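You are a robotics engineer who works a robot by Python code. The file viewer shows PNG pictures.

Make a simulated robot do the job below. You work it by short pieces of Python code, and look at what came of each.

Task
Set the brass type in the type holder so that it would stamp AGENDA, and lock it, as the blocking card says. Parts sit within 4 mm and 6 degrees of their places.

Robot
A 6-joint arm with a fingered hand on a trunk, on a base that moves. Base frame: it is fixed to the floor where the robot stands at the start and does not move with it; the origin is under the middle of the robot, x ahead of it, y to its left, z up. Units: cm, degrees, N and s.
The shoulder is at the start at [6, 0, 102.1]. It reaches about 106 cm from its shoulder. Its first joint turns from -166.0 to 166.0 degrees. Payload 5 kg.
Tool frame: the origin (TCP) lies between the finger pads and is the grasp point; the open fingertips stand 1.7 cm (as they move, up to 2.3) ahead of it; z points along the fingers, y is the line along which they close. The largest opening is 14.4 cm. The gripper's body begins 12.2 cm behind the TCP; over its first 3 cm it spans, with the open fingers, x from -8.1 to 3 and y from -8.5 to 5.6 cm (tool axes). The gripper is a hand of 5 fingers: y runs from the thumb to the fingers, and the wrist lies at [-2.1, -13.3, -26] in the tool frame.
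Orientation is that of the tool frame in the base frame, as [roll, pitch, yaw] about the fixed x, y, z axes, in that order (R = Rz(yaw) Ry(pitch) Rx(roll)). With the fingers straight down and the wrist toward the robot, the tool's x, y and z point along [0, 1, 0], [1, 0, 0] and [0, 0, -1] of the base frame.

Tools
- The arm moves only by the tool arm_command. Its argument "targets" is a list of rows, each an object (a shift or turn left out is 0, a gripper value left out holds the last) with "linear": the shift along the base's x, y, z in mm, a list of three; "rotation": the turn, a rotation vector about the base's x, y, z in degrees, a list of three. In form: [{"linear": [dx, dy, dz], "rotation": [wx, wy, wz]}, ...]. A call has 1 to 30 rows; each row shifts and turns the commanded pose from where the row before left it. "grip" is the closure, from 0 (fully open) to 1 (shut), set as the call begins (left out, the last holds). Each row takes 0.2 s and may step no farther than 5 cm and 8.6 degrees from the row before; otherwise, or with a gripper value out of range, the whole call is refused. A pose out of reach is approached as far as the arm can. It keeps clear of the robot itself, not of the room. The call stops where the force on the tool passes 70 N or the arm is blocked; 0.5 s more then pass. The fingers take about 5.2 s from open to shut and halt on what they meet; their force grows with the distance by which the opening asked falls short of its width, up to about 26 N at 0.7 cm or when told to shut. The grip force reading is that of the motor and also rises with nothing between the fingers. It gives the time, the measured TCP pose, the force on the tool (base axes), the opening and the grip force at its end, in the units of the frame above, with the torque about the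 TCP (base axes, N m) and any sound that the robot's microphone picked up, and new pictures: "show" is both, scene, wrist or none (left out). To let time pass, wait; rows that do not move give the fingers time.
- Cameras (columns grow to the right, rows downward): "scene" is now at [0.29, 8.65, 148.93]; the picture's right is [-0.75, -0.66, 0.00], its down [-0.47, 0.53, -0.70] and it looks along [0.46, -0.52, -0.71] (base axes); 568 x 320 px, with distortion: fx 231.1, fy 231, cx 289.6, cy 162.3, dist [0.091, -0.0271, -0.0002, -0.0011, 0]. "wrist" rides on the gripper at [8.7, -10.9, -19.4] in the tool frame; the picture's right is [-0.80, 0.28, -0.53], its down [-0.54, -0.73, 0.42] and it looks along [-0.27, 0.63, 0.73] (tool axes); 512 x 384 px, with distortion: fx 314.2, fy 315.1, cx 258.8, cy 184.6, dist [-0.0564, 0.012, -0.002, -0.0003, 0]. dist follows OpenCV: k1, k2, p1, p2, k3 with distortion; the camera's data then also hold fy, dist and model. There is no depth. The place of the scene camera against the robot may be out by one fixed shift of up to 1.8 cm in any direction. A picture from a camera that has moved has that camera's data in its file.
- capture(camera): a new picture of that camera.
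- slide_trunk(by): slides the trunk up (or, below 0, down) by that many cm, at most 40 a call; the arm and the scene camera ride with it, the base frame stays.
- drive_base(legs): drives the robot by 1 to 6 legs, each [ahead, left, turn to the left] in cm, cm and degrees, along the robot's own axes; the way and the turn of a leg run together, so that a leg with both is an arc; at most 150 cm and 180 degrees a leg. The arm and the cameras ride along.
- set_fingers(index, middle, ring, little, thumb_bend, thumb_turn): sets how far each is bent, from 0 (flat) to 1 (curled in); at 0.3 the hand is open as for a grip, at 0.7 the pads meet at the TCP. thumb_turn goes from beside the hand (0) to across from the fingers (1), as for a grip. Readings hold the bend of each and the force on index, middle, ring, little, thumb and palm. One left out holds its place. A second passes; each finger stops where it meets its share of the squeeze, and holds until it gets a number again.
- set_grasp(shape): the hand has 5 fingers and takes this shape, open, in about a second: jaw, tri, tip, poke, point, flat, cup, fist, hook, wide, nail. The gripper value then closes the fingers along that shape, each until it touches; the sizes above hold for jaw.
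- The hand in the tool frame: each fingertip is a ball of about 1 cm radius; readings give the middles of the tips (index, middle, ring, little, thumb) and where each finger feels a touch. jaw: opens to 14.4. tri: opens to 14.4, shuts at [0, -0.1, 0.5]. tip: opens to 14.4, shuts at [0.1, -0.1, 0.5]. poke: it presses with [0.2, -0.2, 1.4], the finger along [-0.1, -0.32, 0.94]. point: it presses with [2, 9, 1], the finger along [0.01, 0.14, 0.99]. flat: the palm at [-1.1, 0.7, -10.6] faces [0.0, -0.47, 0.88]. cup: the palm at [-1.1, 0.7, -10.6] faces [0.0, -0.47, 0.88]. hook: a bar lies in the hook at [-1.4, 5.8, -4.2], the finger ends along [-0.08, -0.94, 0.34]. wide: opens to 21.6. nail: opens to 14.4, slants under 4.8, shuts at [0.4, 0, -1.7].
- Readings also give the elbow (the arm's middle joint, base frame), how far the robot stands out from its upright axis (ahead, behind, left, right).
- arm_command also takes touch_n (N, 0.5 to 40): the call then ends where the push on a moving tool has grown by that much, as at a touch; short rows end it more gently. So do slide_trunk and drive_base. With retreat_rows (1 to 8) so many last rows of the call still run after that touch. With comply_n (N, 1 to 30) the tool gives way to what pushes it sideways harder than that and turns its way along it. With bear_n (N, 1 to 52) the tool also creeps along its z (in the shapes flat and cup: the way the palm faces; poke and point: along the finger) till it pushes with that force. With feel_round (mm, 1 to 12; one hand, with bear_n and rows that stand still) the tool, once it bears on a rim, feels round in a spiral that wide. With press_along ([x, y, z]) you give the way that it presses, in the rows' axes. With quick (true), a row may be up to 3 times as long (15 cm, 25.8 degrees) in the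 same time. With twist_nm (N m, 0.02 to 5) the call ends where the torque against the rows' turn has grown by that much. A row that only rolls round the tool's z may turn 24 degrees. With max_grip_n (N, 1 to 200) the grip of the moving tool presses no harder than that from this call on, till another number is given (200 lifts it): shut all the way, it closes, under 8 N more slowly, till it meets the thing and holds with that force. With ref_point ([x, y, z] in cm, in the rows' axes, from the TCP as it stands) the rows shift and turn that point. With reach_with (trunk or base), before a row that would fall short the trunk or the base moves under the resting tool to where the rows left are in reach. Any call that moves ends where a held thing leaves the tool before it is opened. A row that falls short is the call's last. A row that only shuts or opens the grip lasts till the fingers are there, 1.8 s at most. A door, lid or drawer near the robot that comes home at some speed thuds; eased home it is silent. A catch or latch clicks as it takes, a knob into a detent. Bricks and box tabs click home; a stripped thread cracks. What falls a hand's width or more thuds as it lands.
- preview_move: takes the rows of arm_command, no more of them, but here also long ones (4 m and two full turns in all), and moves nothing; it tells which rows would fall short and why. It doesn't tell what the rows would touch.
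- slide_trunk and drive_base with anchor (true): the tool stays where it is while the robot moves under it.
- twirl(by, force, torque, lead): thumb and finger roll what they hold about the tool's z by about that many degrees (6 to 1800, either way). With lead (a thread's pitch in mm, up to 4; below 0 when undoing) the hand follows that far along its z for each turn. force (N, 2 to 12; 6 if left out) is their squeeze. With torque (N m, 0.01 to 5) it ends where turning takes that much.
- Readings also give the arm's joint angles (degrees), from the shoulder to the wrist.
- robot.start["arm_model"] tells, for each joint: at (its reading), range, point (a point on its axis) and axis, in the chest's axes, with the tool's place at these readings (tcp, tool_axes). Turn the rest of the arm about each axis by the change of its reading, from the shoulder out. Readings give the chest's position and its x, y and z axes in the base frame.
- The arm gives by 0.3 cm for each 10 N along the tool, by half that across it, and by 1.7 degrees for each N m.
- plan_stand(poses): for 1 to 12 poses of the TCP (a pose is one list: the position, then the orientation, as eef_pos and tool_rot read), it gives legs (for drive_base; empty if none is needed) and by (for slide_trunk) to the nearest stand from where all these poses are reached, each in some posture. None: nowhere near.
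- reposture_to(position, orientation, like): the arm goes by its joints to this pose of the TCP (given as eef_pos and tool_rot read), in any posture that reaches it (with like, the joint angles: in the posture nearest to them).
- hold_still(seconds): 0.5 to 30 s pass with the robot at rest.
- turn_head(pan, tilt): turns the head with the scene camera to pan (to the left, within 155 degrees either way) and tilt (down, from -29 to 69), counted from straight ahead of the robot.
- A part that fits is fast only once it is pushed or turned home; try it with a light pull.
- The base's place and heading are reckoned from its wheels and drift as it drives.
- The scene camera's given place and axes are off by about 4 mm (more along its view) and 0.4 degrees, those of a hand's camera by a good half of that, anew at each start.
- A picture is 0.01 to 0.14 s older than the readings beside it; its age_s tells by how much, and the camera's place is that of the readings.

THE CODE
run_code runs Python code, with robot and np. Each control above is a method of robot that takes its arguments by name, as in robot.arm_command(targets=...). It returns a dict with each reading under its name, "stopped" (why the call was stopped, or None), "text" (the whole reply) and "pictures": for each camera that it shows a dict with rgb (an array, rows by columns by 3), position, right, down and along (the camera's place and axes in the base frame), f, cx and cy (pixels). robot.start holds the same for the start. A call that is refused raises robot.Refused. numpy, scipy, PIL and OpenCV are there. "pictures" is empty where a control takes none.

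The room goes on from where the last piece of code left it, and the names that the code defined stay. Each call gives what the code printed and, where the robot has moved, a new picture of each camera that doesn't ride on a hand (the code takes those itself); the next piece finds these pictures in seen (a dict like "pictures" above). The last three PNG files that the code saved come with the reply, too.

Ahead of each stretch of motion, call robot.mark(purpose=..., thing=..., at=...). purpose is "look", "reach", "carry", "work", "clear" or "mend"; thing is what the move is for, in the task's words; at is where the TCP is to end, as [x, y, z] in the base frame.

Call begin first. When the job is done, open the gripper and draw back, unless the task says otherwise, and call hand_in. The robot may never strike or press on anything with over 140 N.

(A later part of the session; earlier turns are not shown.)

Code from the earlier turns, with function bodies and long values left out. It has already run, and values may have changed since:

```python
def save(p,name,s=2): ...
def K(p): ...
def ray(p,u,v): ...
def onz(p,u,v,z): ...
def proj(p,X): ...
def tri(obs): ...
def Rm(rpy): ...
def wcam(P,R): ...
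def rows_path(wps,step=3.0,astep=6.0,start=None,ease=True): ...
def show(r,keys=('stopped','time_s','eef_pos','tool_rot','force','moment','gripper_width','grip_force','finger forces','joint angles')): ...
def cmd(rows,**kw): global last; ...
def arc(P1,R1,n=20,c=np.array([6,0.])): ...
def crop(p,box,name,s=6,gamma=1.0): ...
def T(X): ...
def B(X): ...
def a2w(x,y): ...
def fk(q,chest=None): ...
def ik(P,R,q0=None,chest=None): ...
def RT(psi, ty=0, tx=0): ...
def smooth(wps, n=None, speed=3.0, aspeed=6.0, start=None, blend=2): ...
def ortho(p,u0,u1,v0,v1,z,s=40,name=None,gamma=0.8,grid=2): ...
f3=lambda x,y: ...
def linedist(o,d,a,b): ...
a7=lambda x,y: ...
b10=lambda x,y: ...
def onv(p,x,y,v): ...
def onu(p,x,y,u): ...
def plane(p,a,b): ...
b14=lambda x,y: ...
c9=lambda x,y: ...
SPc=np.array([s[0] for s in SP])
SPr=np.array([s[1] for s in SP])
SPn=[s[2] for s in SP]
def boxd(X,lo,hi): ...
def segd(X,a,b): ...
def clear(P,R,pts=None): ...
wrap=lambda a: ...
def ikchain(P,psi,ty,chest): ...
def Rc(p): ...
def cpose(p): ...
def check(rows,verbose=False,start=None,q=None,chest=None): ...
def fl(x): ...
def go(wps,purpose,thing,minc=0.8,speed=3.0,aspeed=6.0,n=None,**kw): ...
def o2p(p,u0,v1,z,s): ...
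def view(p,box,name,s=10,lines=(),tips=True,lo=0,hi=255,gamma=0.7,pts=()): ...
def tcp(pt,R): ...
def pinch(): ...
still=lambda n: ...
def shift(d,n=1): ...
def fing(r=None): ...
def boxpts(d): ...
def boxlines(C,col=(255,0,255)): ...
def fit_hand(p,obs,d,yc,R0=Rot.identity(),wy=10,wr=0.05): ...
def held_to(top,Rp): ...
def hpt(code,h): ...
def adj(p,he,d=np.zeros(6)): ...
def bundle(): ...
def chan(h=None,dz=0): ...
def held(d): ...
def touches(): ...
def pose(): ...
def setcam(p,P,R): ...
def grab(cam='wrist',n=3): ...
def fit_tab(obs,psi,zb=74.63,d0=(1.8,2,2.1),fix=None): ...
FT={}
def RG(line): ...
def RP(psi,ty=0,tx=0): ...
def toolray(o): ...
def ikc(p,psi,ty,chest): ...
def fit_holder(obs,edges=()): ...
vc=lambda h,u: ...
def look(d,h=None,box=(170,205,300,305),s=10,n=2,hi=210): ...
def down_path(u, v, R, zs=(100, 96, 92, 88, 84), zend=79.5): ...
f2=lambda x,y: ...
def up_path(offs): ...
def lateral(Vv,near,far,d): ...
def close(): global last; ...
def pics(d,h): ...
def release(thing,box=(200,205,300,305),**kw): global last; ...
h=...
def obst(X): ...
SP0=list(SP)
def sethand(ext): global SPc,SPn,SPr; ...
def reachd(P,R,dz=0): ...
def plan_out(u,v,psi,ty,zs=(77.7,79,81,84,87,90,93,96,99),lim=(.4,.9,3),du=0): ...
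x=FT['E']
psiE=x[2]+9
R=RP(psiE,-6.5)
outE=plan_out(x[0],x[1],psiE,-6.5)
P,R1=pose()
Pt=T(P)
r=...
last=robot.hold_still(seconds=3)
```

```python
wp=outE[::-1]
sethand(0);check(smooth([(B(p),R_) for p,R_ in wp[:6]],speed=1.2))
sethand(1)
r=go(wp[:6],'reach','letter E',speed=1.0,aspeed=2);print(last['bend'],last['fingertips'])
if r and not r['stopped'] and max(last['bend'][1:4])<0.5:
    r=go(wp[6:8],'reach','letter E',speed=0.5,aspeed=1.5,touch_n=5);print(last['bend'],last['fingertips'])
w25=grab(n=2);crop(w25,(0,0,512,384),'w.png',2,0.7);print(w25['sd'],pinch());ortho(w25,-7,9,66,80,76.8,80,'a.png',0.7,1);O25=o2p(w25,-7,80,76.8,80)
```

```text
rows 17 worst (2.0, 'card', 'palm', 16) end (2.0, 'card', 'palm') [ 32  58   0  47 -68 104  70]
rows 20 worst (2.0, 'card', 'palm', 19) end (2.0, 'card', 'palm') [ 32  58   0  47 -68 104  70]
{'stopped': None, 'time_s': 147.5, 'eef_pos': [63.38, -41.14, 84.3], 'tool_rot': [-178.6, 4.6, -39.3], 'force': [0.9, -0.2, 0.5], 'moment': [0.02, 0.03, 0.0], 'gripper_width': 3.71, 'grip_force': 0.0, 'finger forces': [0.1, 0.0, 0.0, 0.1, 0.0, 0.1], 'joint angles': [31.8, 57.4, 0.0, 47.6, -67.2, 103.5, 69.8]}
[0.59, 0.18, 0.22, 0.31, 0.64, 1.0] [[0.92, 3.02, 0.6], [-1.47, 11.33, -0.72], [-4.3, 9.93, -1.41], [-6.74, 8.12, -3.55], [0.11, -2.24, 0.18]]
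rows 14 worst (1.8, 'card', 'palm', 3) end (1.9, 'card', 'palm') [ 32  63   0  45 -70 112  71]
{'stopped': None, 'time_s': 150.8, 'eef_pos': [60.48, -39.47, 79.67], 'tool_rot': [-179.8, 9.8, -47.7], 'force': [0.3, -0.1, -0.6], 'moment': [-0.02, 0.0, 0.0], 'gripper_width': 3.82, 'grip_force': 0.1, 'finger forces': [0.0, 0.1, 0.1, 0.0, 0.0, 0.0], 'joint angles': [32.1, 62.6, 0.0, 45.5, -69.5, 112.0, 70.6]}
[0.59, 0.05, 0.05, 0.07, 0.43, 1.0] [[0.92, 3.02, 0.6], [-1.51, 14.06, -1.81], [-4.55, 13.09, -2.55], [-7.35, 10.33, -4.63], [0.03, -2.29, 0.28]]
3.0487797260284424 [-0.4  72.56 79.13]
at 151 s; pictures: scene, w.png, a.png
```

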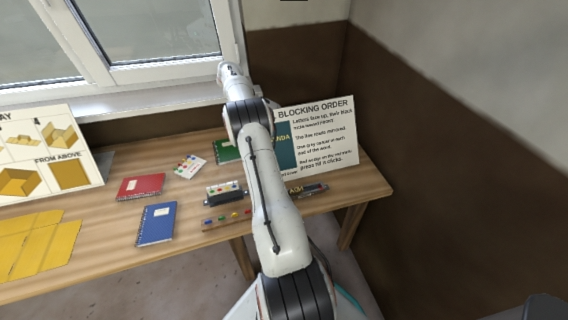

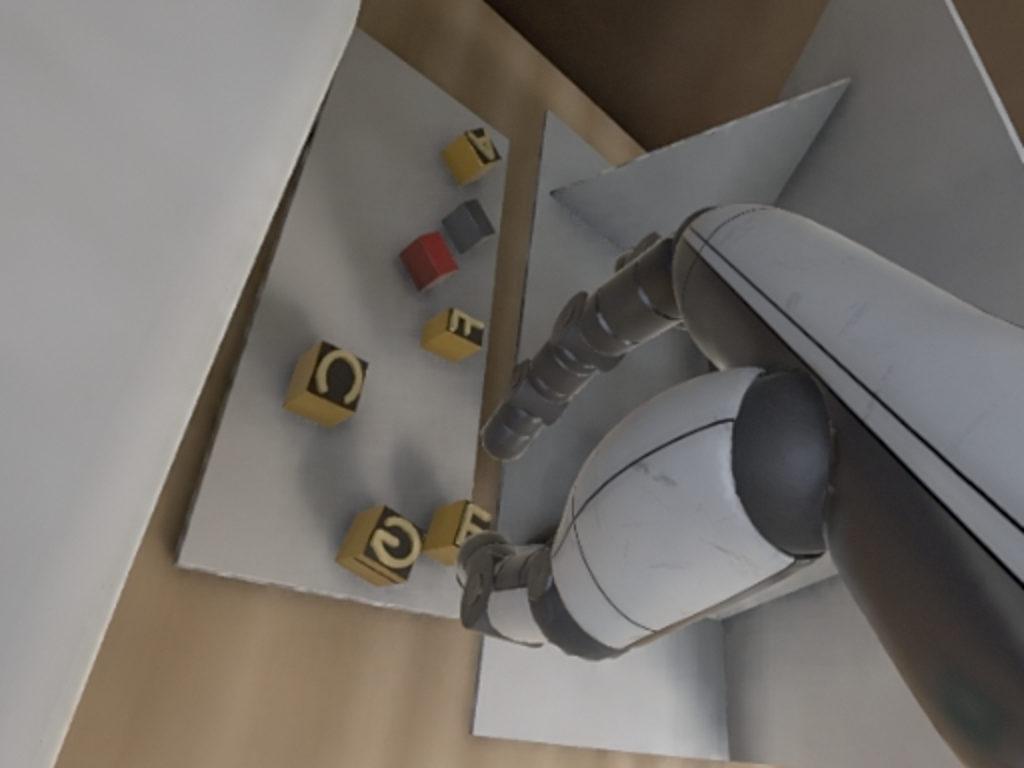

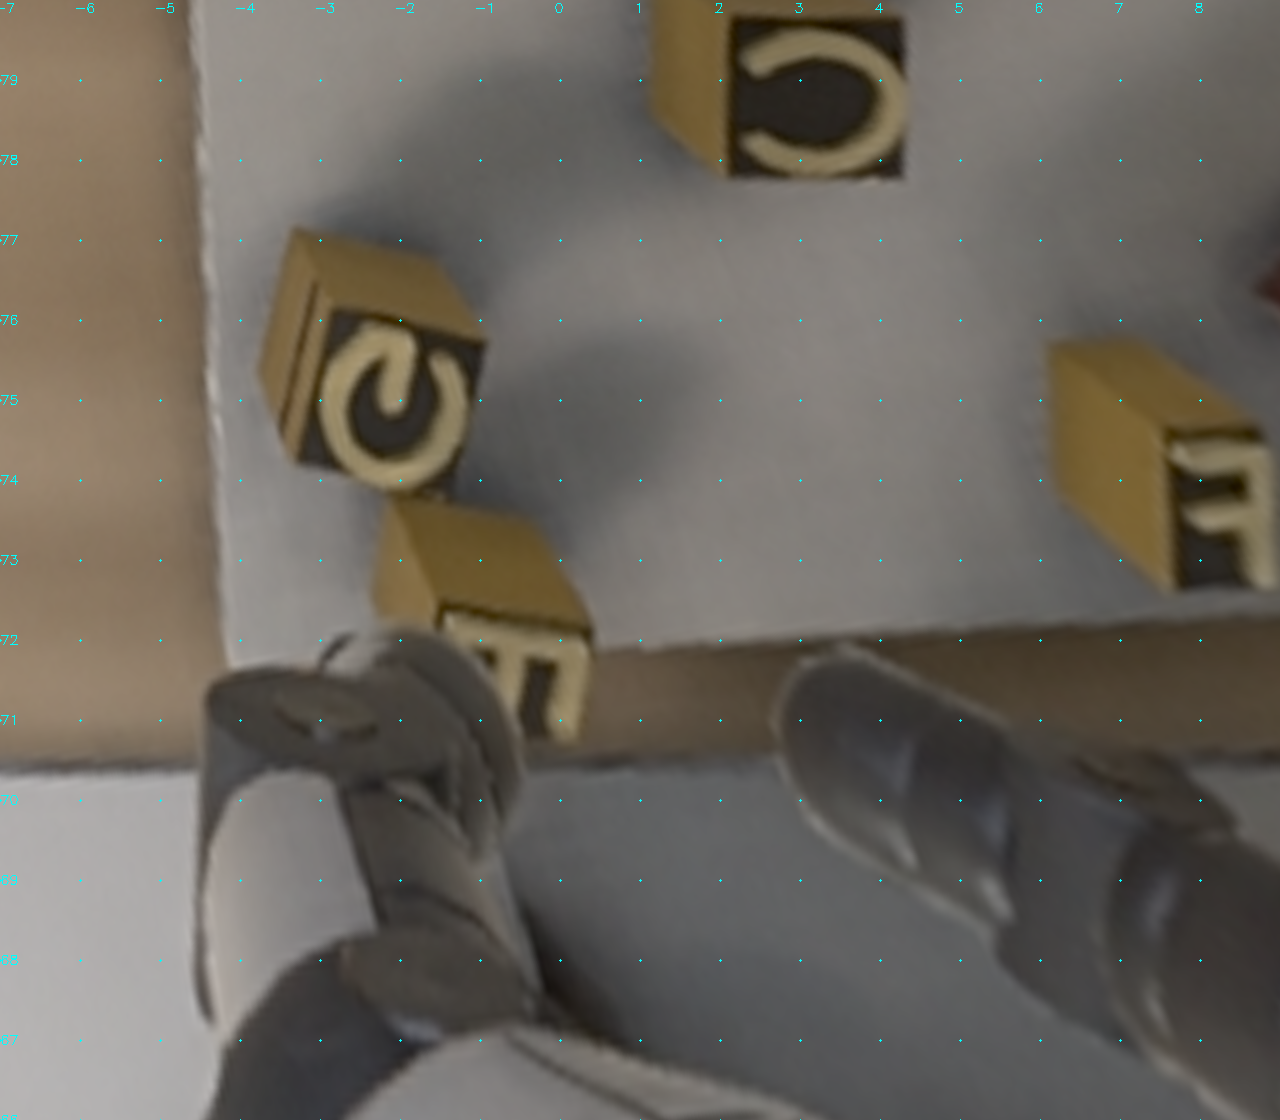

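```python
print('cam',T(w25['position']).round(2),'sill',[fl(T(onz(w25,*f2(*xy),90.2))) for xy in[(355,25),(170,460),(52,765)]])
last=robot.set_fingers(thumb_bend=0.635);fing()
w26=grab(n=1);V26=view(w26,(170,190,310,335),'b.png',8,hi=200)
```

```text
cam [-7.91 86.36 97.35] sill [[2.25, 85.22, 90.2], [-5.79, 85.25, 90.2], [-8.61, 85.23, 90.2]]
t 152.1 w 3.34 gf 0.0 [0.59, 0.05, 0.05, 0.04, 0.48, 1.0] [0.0, 0.0, 0.0, 0.0, 0.0, 0.0] [0.92, 3.02, 0.6] [-1.51, 14.06, -1.81] [0.11, -1.79, 0.0] None
at 152 s; pictures: scene, b.png
```

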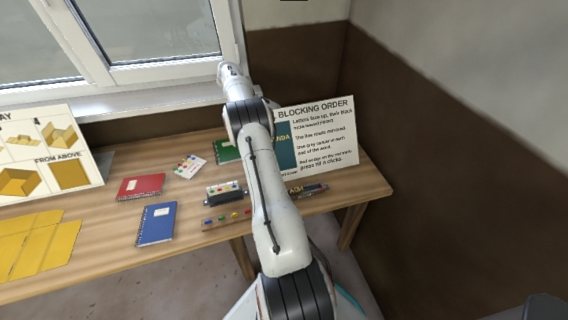

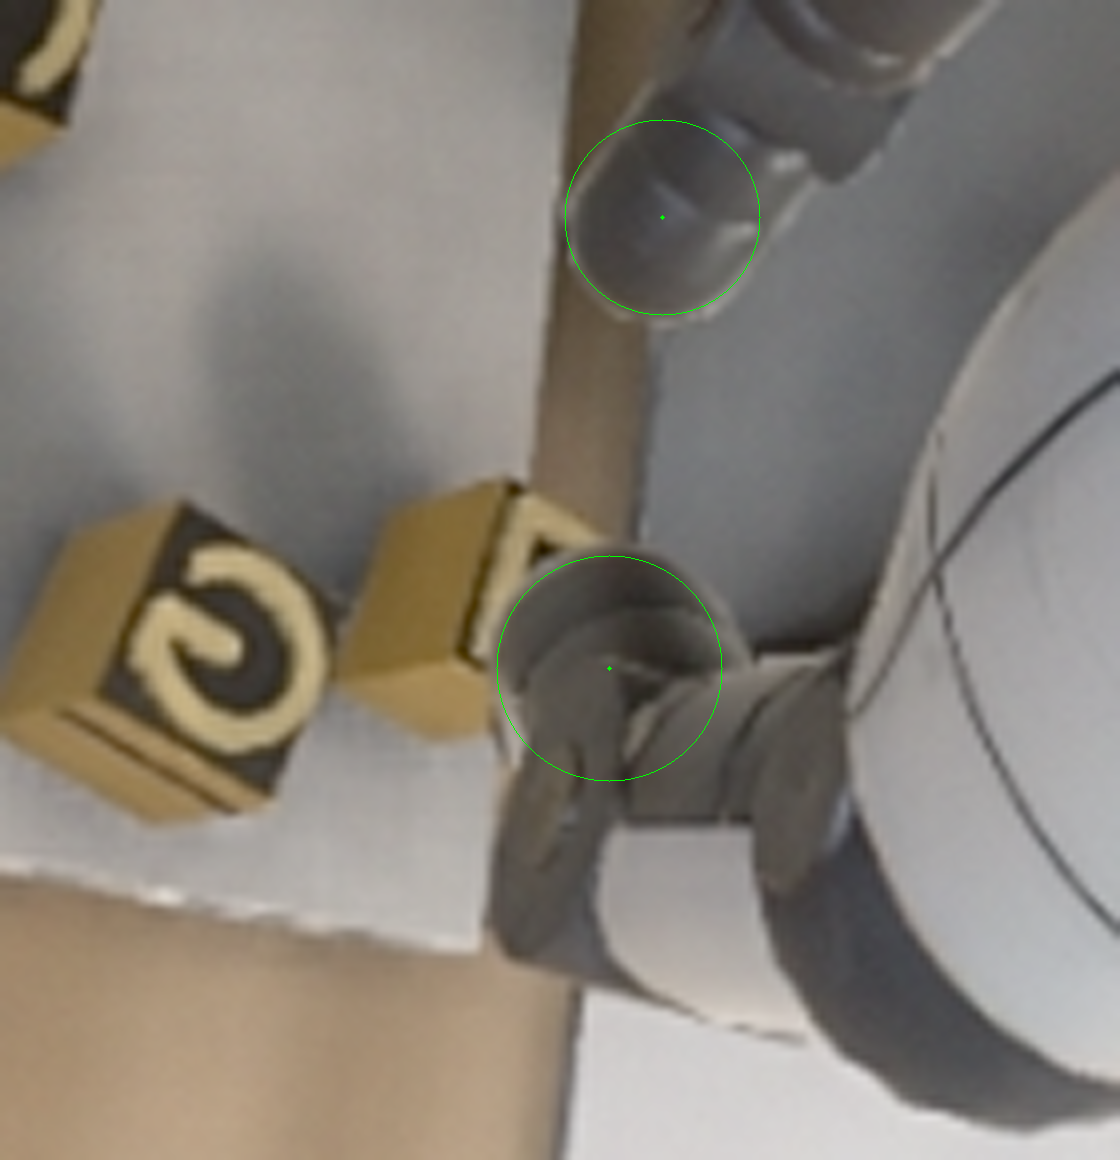

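```python
last=robot.hold_still(seconds=1.5);fing()
w26=grab(n=1);V26=view(w26,(170,190,310,335),'b.png',8,hi=200)
```

```text
t 153.6 w 3.31 gf 0.1 [0.59, 0.05, 0.05, 0.05, 0.47, 1.0] [0.0, 0.0, 0.0, 0.0, 0.0, 0.0] [0.92, 3.02, 0.6] [-1.51, 14.06, -1.81] [0.09, -1.74, -0.07] None
at 154 s; pictures: scene, b.png
```

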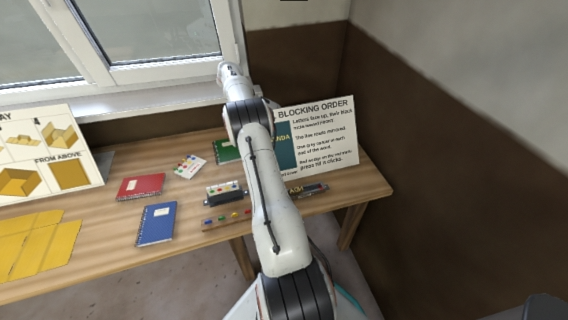

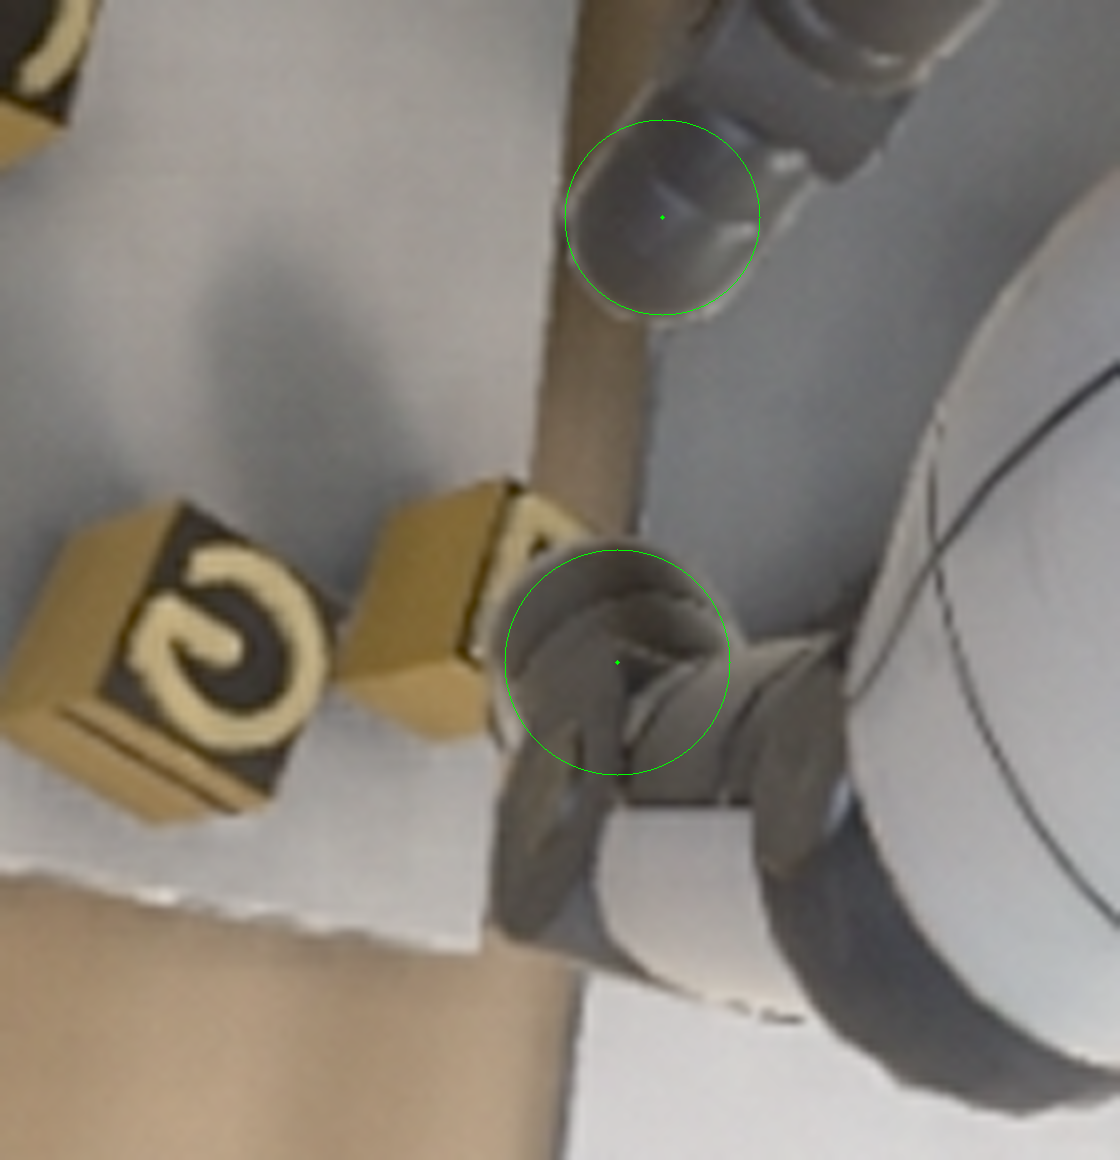

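```python
robot.mark(purpose='mend',thing='letter E',at=fl(pose()[0]))
last=robot.set_fingers(thumb_bend=0.62,thumb_turn=1.0);fing();print(last['text'][-600:] if last['stopped'] else '')
w26=grab(n=1);V26=view(w26,(170,190,310,335),'b.png',8,hi=200)
```

```text
t 154.4 w 3.49 gf 0.0 [0.59, 0.05, 0.05, 0.05, 0.46, 1.0] [0.0, 0.1, 0.1, 0.0, 0.0, 0.1] [0.92, 3.02, 0.6] [-1.51, 14.06, -1.81] [0.06, -2.03, -0.01] None
at 154 s; pictures: scene, b.png
```

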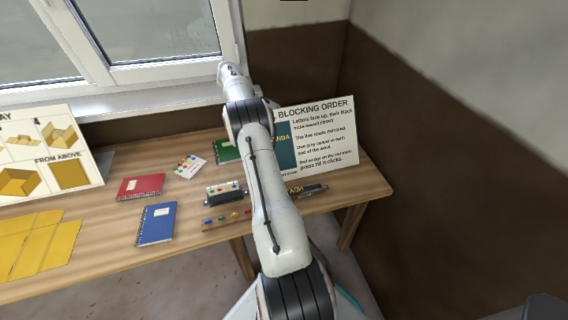

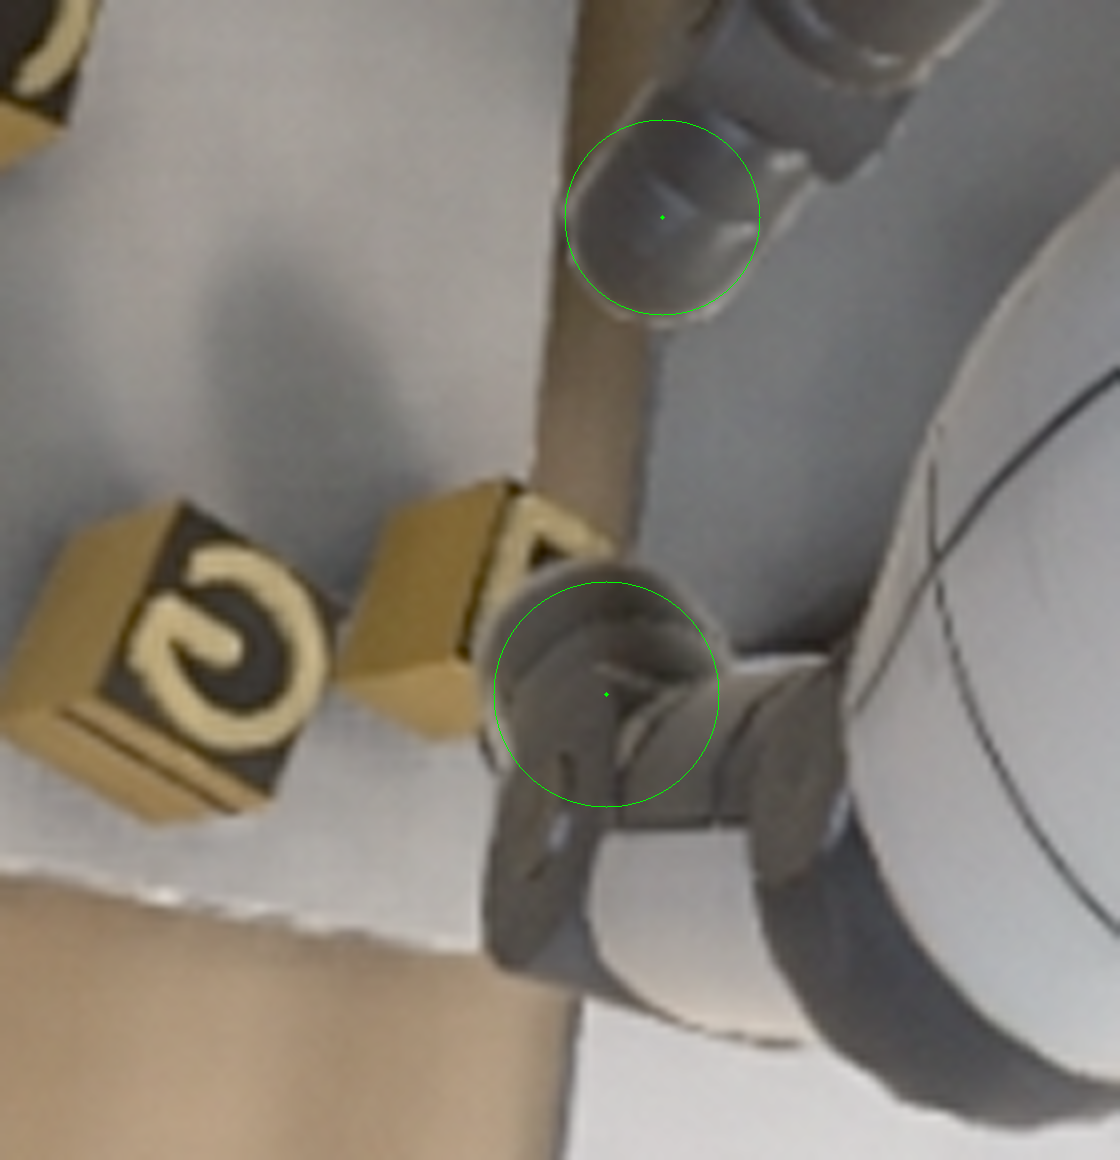

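```python
last=robot.set_fingers(middle=0.2,ring=0.2,little=0.22,thumb_bend=0.635);fing()
last=robot.hold_still(seconds=0.7);fing();print(last['fingertips'])
w26=grab(n=1);V26=view(w26,(170,190,310,335),'b.png',8,hi=200)
```

```text
t 155.7 w 3.79 gf 0.0 [0.59, 0.16, 0.19, 0.14, 0.63, 1.0] [0.0, 0.0, 0.0, 0.0, 0.0, 0.0] [0.92, 3.02, 0.6] [-1.55, 11.55, -0.14] [0.06, -2.25, 0.36] None
t 156.4 w 3.94 gf 0.0 [0.59, 0.19, 0.2, 0.22, 0.63, 1.0] [0.0, 0.0, 0.0, 0.1, 0.1, 0.0] [0.92, 3.02, 0.6] [-1.63, 10.94, -0.07] [0.06, -2.37, 0.42] None
[[0.92, 3.02, 0.6], [-1.63, 10.94, -0.07], [-4.1, 10.4, -0.77], [-6.5, 8.93, -3.17], [0.06, -2.37, 0.42]]
at 156 s; pictures: scene, b.png
```

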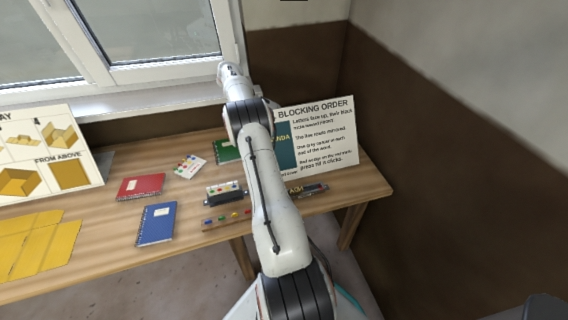

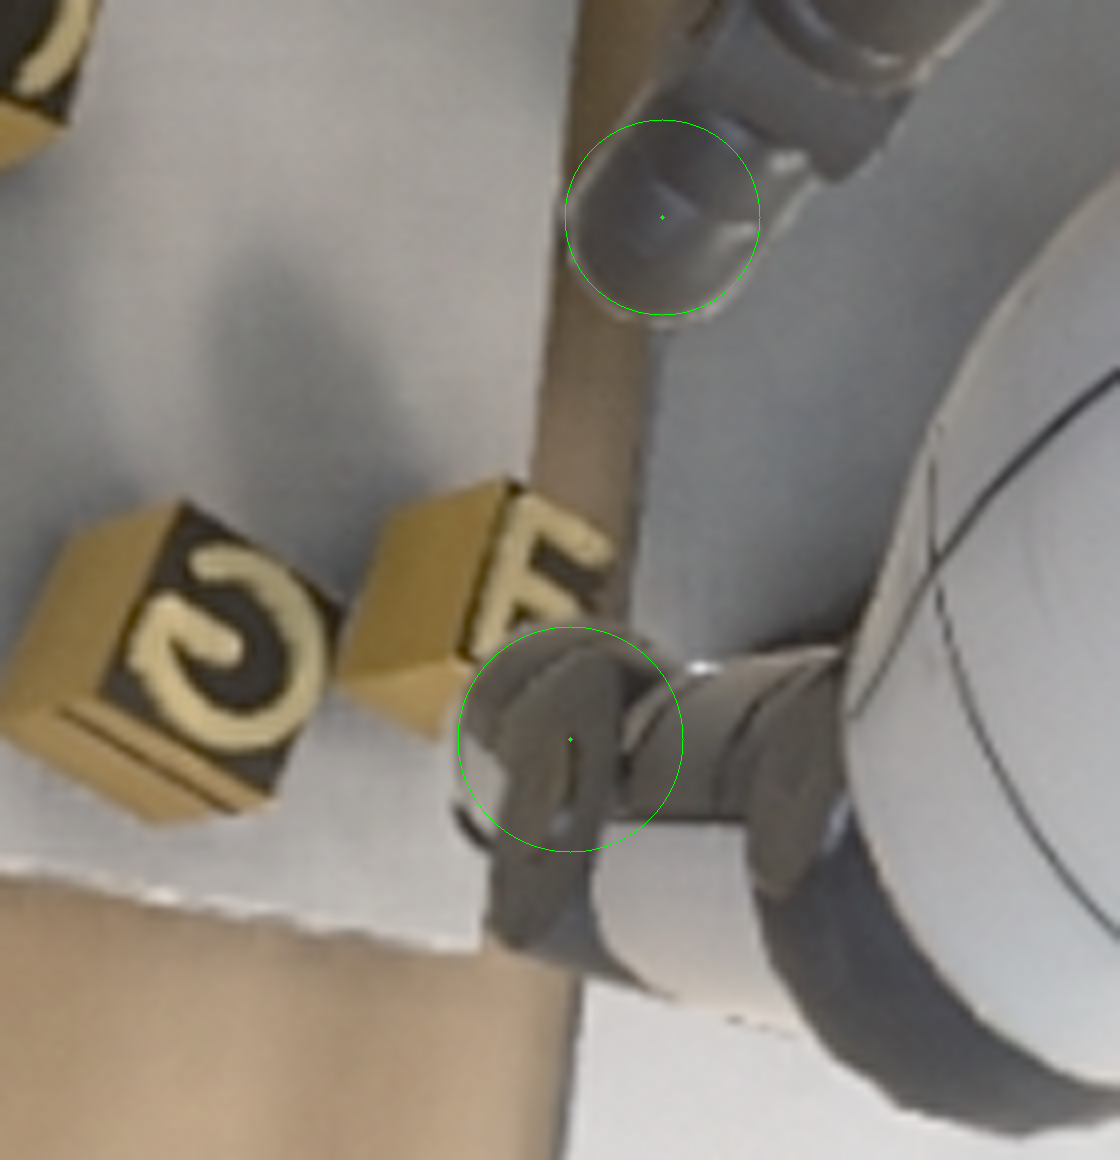

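```python
DE=(1.4,2.02,2.15);DG=(2.0,2.02,2.15)
x=FT['E']=fit_tab({0:O25(596,627),3:O25(437,603),4:O25(527,512),1:O25(578,742),7:V26(335,683)},-98.7,d0=DE,fix=[5,5,5])
FT['G']=fit_tab({0:O25(489,340),3:O25(331,305),2:O25(297,463),7:O25(295,226),6:O25(259,372),4:O25(440,256)},-102,d0=DG,fix=[2,5,5])
def sethand(ext):
    global SPc,SPr,SPn
    S=[s for s in SP0 if s[2] not in('curl','cam','load','tip')]+[((9.0,-11.5,-20.1),2.3,'cam'),((6,-10.7,-20.5),1.8,'cam'),((3,-9.8,-20.8),1.8,'cam'),((.5,0,1.3),1.6,'load'),((.9,2.8,.8),1.2,'tip'),((0,-2.3,.7),1.3,'tip')]
    if ext: S+=[((x,y+dy,z+dz),1.3,'ext') for x,dy,dz in((-1.6,0,0),(-4.1,-.5,-.7),(-6.5,-2,-3)) for y,z in((7.5,-8),(9.3,-6),(10.4,-3),(10.9,0.3))]
    else: S+=[((x,y,z+dz),1.25,'curl') for x,dz in((-1.4,0),(-3.9,-.4),(-6.2,-1.3)) for y,z in((3.1,-4.5),(.3,-6),(4.2,-7),(-.5,-8.4))]
    SPc=np.array([s[0] for s in S],float);SPr=np.array([s[1] for s in S]);SPn=[s[2] for s in S]
sethand(1);LINE=(.92,3.7,-.08);PIN=np.array([.48,-.1,.48])
R=RP(x[2]+8,-6);R2=RP(x[2]+8,-8)
r=go([(tcp((x[0],x[1]+.2,77.7),R2),R2),(tcp((x[0],x[1],76.52),R),R)],'reach','letter E',speed=0.35,aspeed=1,touch_n=4,minc=0.6);fing();touches();print(pinch())
w26=grab(n=1);V26=view(w26,(190,190,310,315),'b.png',9,hi=200)
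```

```text
u,v,psi,w,l,h [ -0.65  71.61 -97.53   1.46   1.96   2.2 ] rms 0.27
u,v,psi,w,l,h [  -2.08   74.98 -102.58    2.06    2.04    2.16] rms 0.25
rows 11 worst (0.8, 'strut', 'palm', 10) end (0.8, 'strut', 'palm') [ 31  58   0  58 -65  99  83]
{'stopped': None, 'time_s': 158.8, 'eef_pos': [59.76, -38.72, 77.21], 'tool_rot': [179.4, 6.1, -47.2], 'force': [-0.4, -0.2, -0.2], 'moment': [-0.05, -0.02, -0.01], 'gripper_width': 3.87, 'grip_force': 0.1, 'finger forces': [0.0, 0.0, 0.0, 0.0, 0.1, 0.1], 'joint angles': [31.2, 58.0, 0.0, 57.8, -65.3, 99.9, 83.3]}
t 158.8 w 3.87 gf 0.1 [0.59, 0.2, 0.2, 0.22, 0.47, 1.0] [0.0, 0.0, 0.0, 0.0, 0.1, 0.1] [0.92, 3.02, 0.6] [-1.61, 10.76, 0.14] [0.03, -2.24, 0.38] None
touch at []
[-0.63 71.65 76.63]
at 159 s; pictures: scene, b.png
```

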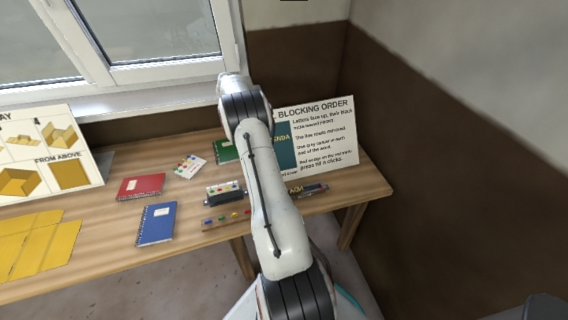

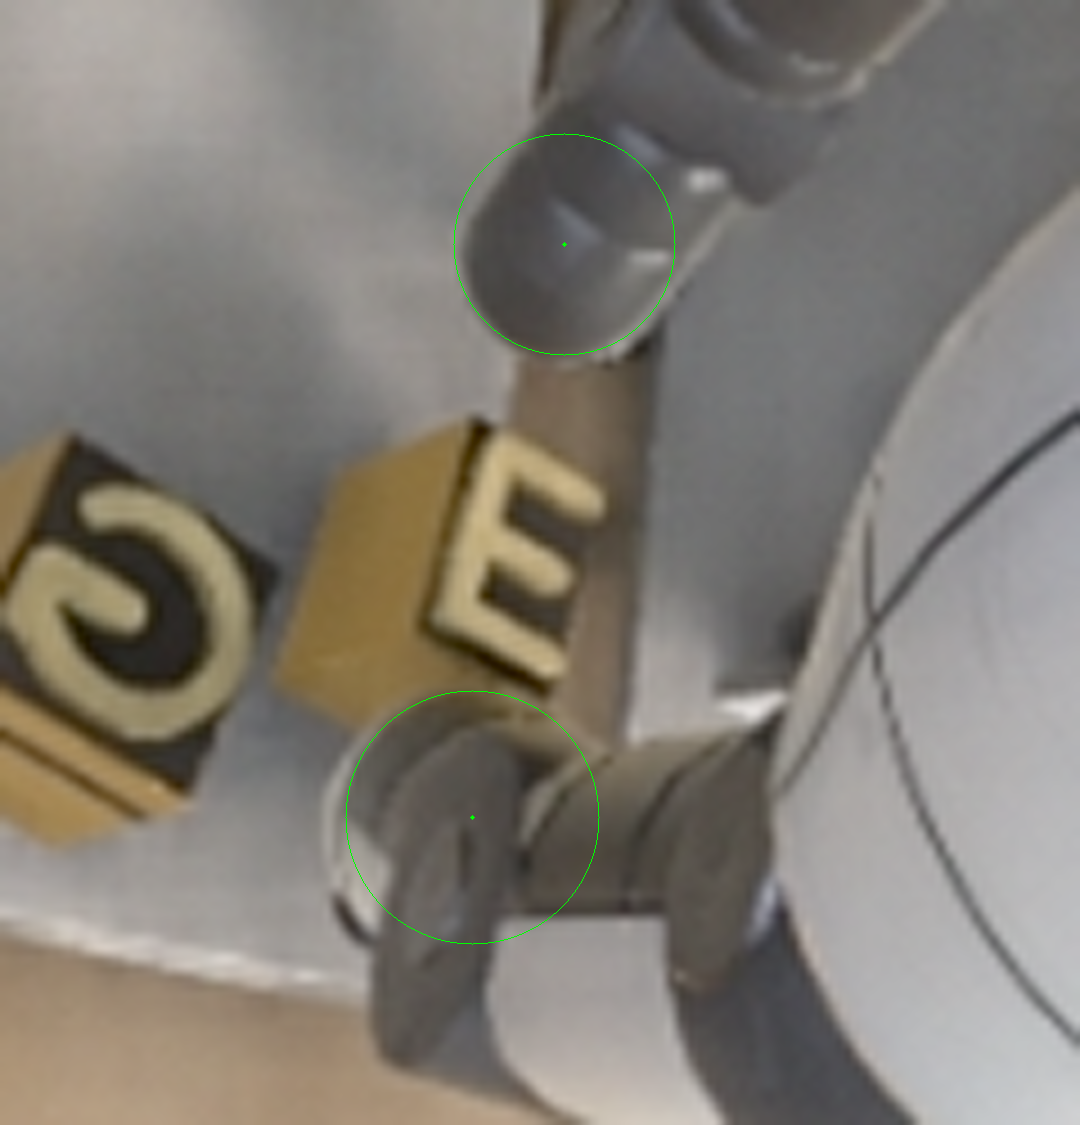

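```python
x=fit_tab({0:V26(470,412),3:V26(417,625),2:V26(550,698),7:V26(272,680),4:V26(332,478)},-98.7,d0=DE,fix=[5,5,5])
d=np.array([x[0],x[1],76.55])-pinch();print(d)
if np.linalg.norm(d[1:])>0.07: r=cmd(shift([0,np.clip(d[1],-.12,.2),d[2]]),touch_n=4)
close()
w27=grab(n=2);VB=view(w27,(210,205,290,295),'b.png',13,hi=200,tips=False)
```

```text
u,v,psi,w,l,h [ -0.62  71.7  -97.85   1.4    1.96   2.17] rms 0.17
[ 0.01066059  0.05257378 -0.08      ]
{'stopped': None, 'time_s': 159.3, 'eef_pos': [59.78, -38.68, 77.07], 'tool_rot': [179.3, 6.1, -47.3], 'force': [-0.2, 0.2, -0.2], 'moment': [-0.01, 0.02, 0.0], 'gripper_width': 3.87, 'grip_force': 0.0, 'finger forces': [0.0, 0.1, 0.1, 0.0, 0.1, 0.1], 'joint angles': [31.2, 58.1, 0.0, 57.7, -65.3, 99.9, 83.4]}
t 160.6 w 2.44 gf 2.7 [0.68, 0.2, 0.2, 0.22, 0.64, 1.0] [2.5, 0.1, 0.0, 0.0, 2.6, 0.1] [0.95, 1.6, 0.41] [-1.61, 10.76, 0.14] [-0.12, -2.17, 0.23] [[0.68, 0.76, 0.53], None, None, None, [0.12, -1.4, 0.26]]
t 161.3 w 2.32 gf 4.8 [0.67, 0.2, 0.2, 0.22, 0.64, 1.0] [4.4, 0.0, 0.0, 0.1, 4.4, 0.1] [1.02, 1.71, 0.45] [-1.61, 10.76, 0.14] [-0.18, -1.89, 0.26] [[0.68, 1.04, 0.49], None, None, None, [0.08, -0.98, 0.17]]
touch at [[0.48, 71.53, 76.42], None, None, None, [-1.62, 71.47, 76.78]]
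at 161 s; pictures: scene, b.png
```

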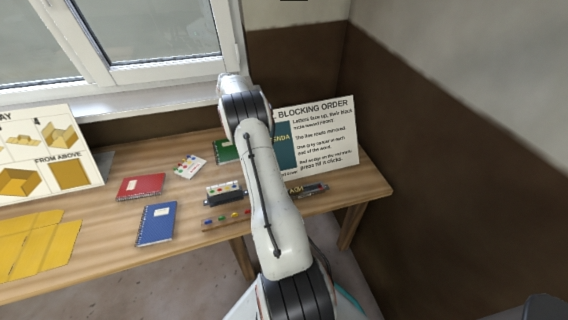

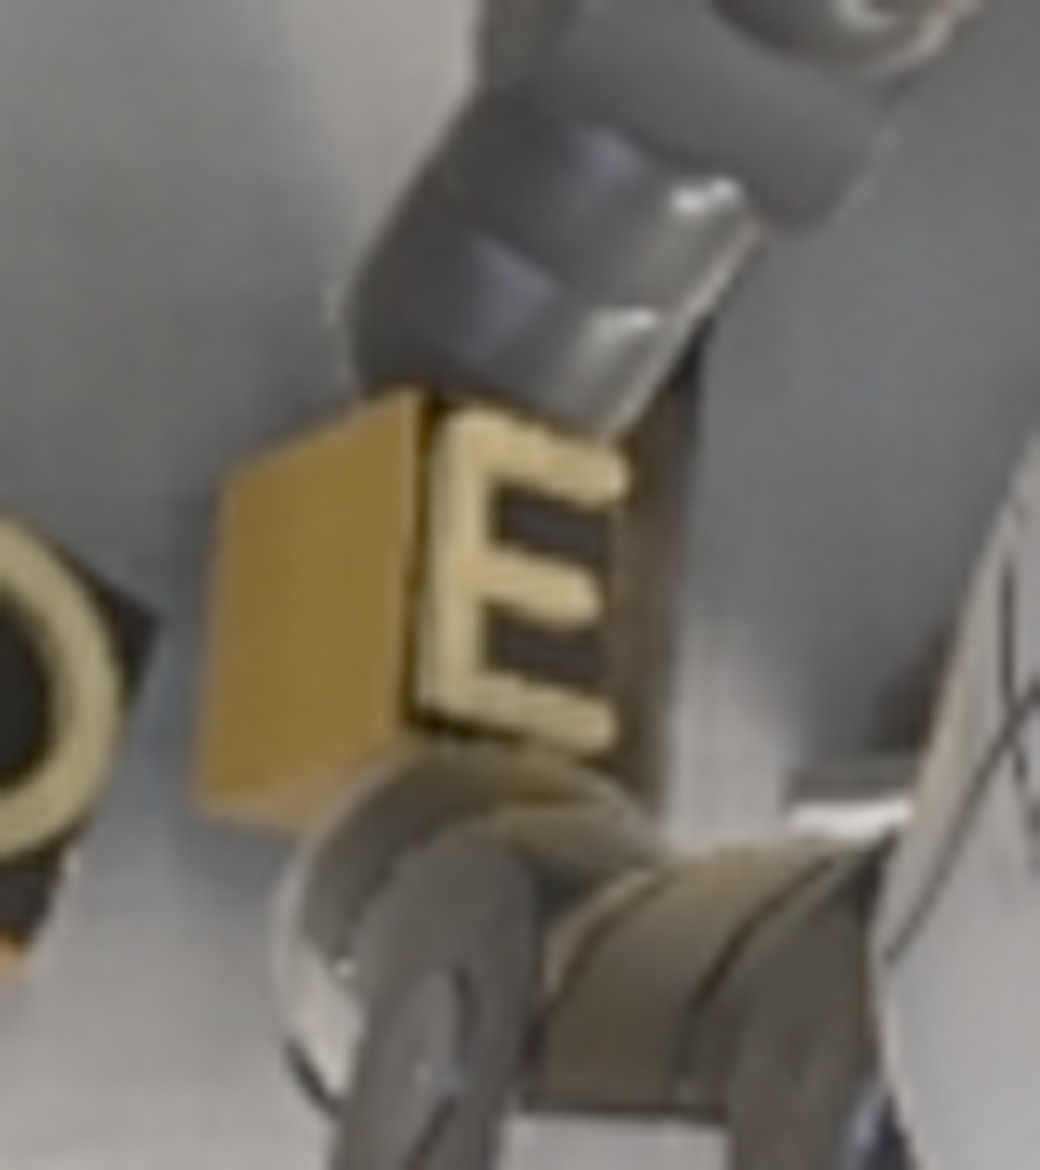

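```python
R=pose()[1];R0h=R.inv()*RT(FT['E'][2]+10)
hp,hR,C=fit_hand(w27,{0:VB(420,382),1:VB(622,445),2:VB(598,778),3:VB(393,720),7:VB(192,812),4:VB(222,482)},DE,-0.03,R0h)
print('balls in piece frame',hR.inv().apply(np.array(last['fingertips'])[[0,4]]-hp).round(2))
r=go(outE[:5],'carry','letter E',speed=1.0,aspeed=2.5,minc=0.6);fing()
w27=grab(n=2);view(w27,(210,205,290,295),'a.png',13,hi=200,tips=False,lines=boxlines(held(DE)));VB=view(w27,(210,205,290,295),'b.png',13,hi=200,tips=False)
```

```text
in hand [ 0.52 -0.03 -0.02  1.07 -2.15  0.08] res [ 0.1 -0.1 -0.4  0.   0.1  0.1  0.1  0.1 -0.1 -0.3  0.2  0.2 -0.1  0.1
 -0.1  0. ]
balls in piece frame [[-0.04  1.81  0.46]
 [-0.18 -1.98  0.29]]
rows 15 worst (1.0, 'strut', 'palm', 0) end (2.7, 'wall', 'cam') [ 32  53   0  51 -65  97  71]
{'stopped': None, 'time_s': 164.7, 'eef_pos': [64.51, -41.96, 87.45], 'tool_rot': [-177.9, 0.9, -35.5], 'force': [0.5, 0.3, -0.2], 'moment': [0.04, 0.05, 0.0], 'gripper_width': 2.36, 'grip_force': 4.5, 'finger forces': [4.3, 0.1, 0.1, 0.0, 4.3, 0.0], 'joint angles': [31.8, 52.9, 0.0, 51.2, -65.0, 97.4, 70.9]}
t 164.7 w 2.36 gf 4.5 [0.67, 0.2, 0.2, 0.22, 0.64, 1.0] [4.3, 0.1, 0.1, 0.0, 4.3, 0.0] [1.02, 1.71, 0.45] [-1.61, 10.76, 0.14] [-0.18, -1.89, 0.26] [[0.63, 1.04, 0.52], None, None, None, [0.11, -1.07, 0.29]]
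at 165 s; pictures: scene, a.png, b.png
```

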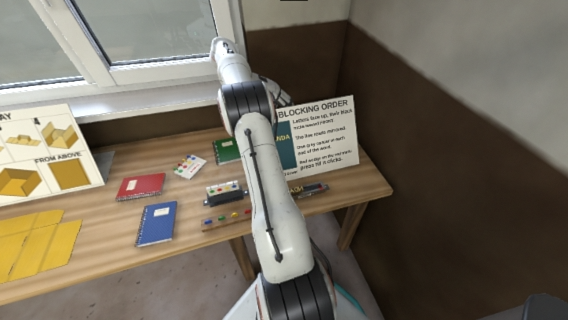

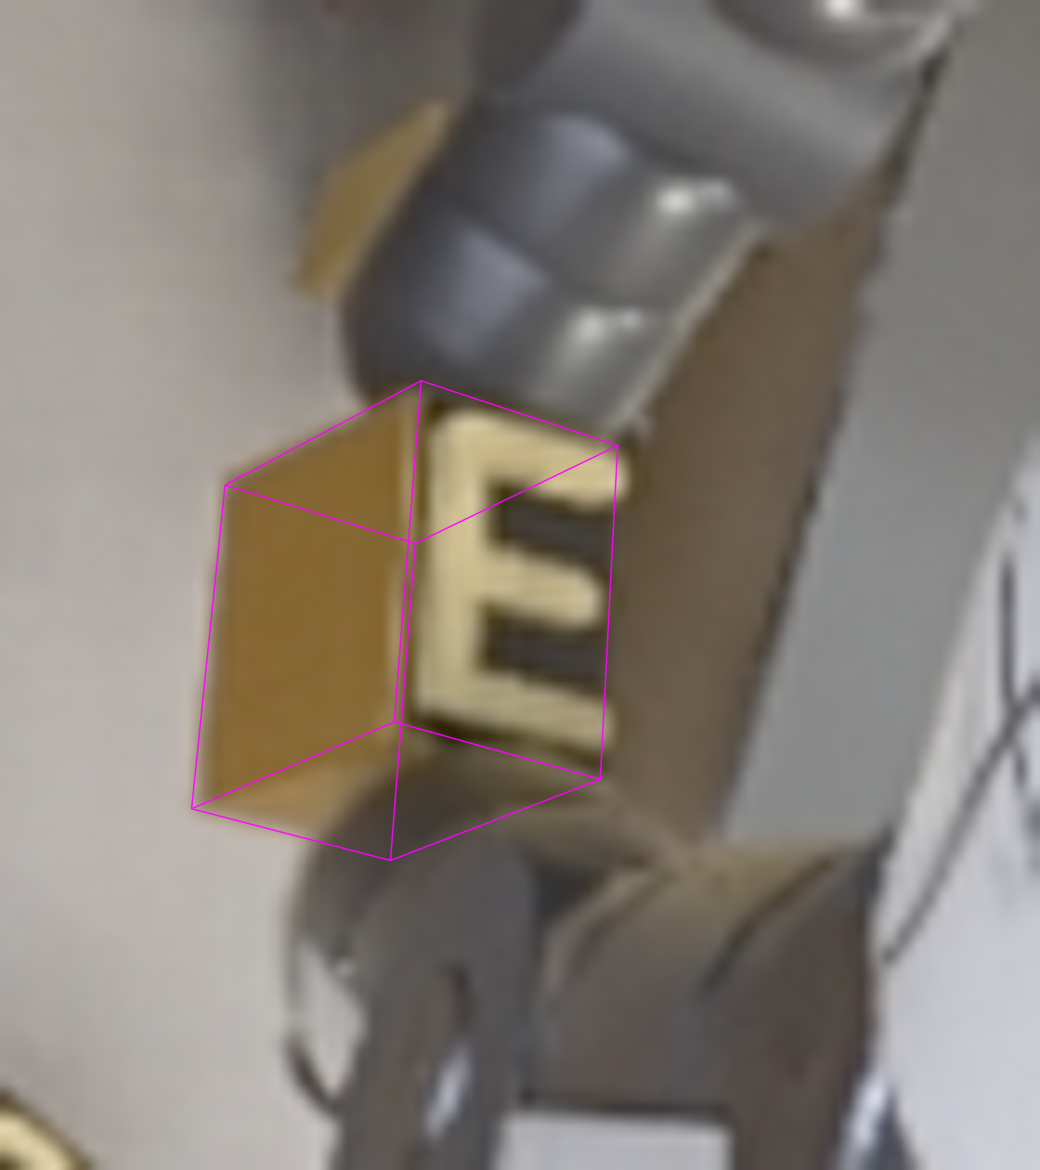

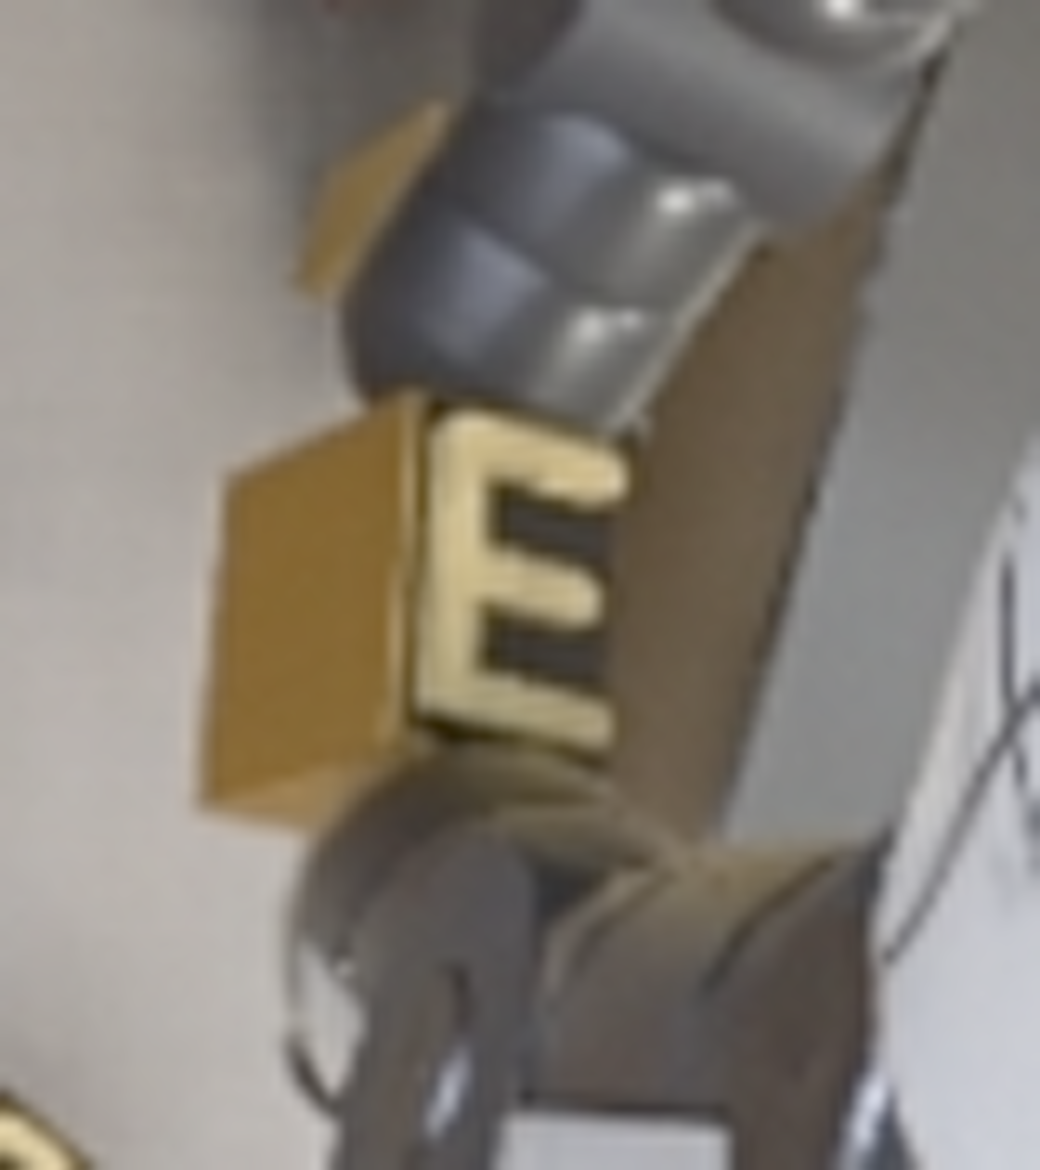

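```python
wp=outE[5:]+[((1,70,103.8),RP(-88,0)),((3.5,59,102.3),RP(-125,-2)),held_to((5.05,42.4,85),RT(-178)),held_to((5.05,41.8,79.8),RT(-180))]
r=go(wp,'carry','letter E',speed=3.0,aspeed=7)
if r:
    fing();w28,VA,VB=pics(DE,h)
```

```text
rows 24 worst (2.7, 'wall', 'cam', 0) end (5.7, 'card', 'tip') [ 54  31   0 101 -32 105 141]
{'stopped': None, 'time_s': 169.9, 'eef_pos': [32.38, -26.76, 80.0], 'tool_rot': [178.1, 3.6, -139.4], 'force': [0.0, -0.3, -0.7], 'moment': [0.0, 0.0, 0.0], 'gripper_width': 2.36, 'grip_force': 4.2, 'finger forces': [4.3, 0.1, 0.1, 0.0, 4.3, 0.1], 'joint angles': [53.5, 31.2, 0.0, 101.1, -32.9, 104.9, 141.5]}
t 169.9 w 2.36 gf 4.2 [0.67, 0.2, 0.2, 0.22, 0.64, 1.0] [4.3, 0.1, 0.1, 0.0, 4.3, 0.1] [1.02, 1.71, 0.45] [-1.61, 10.76, 0.14] [-0.18, -1.89, 0.26] [[0.7, 0.99, 0.46], None, None, None, [0.09, -1.09, 0.13]]
at 170 s; pictures: scene, c.png, a.png, b.png
```

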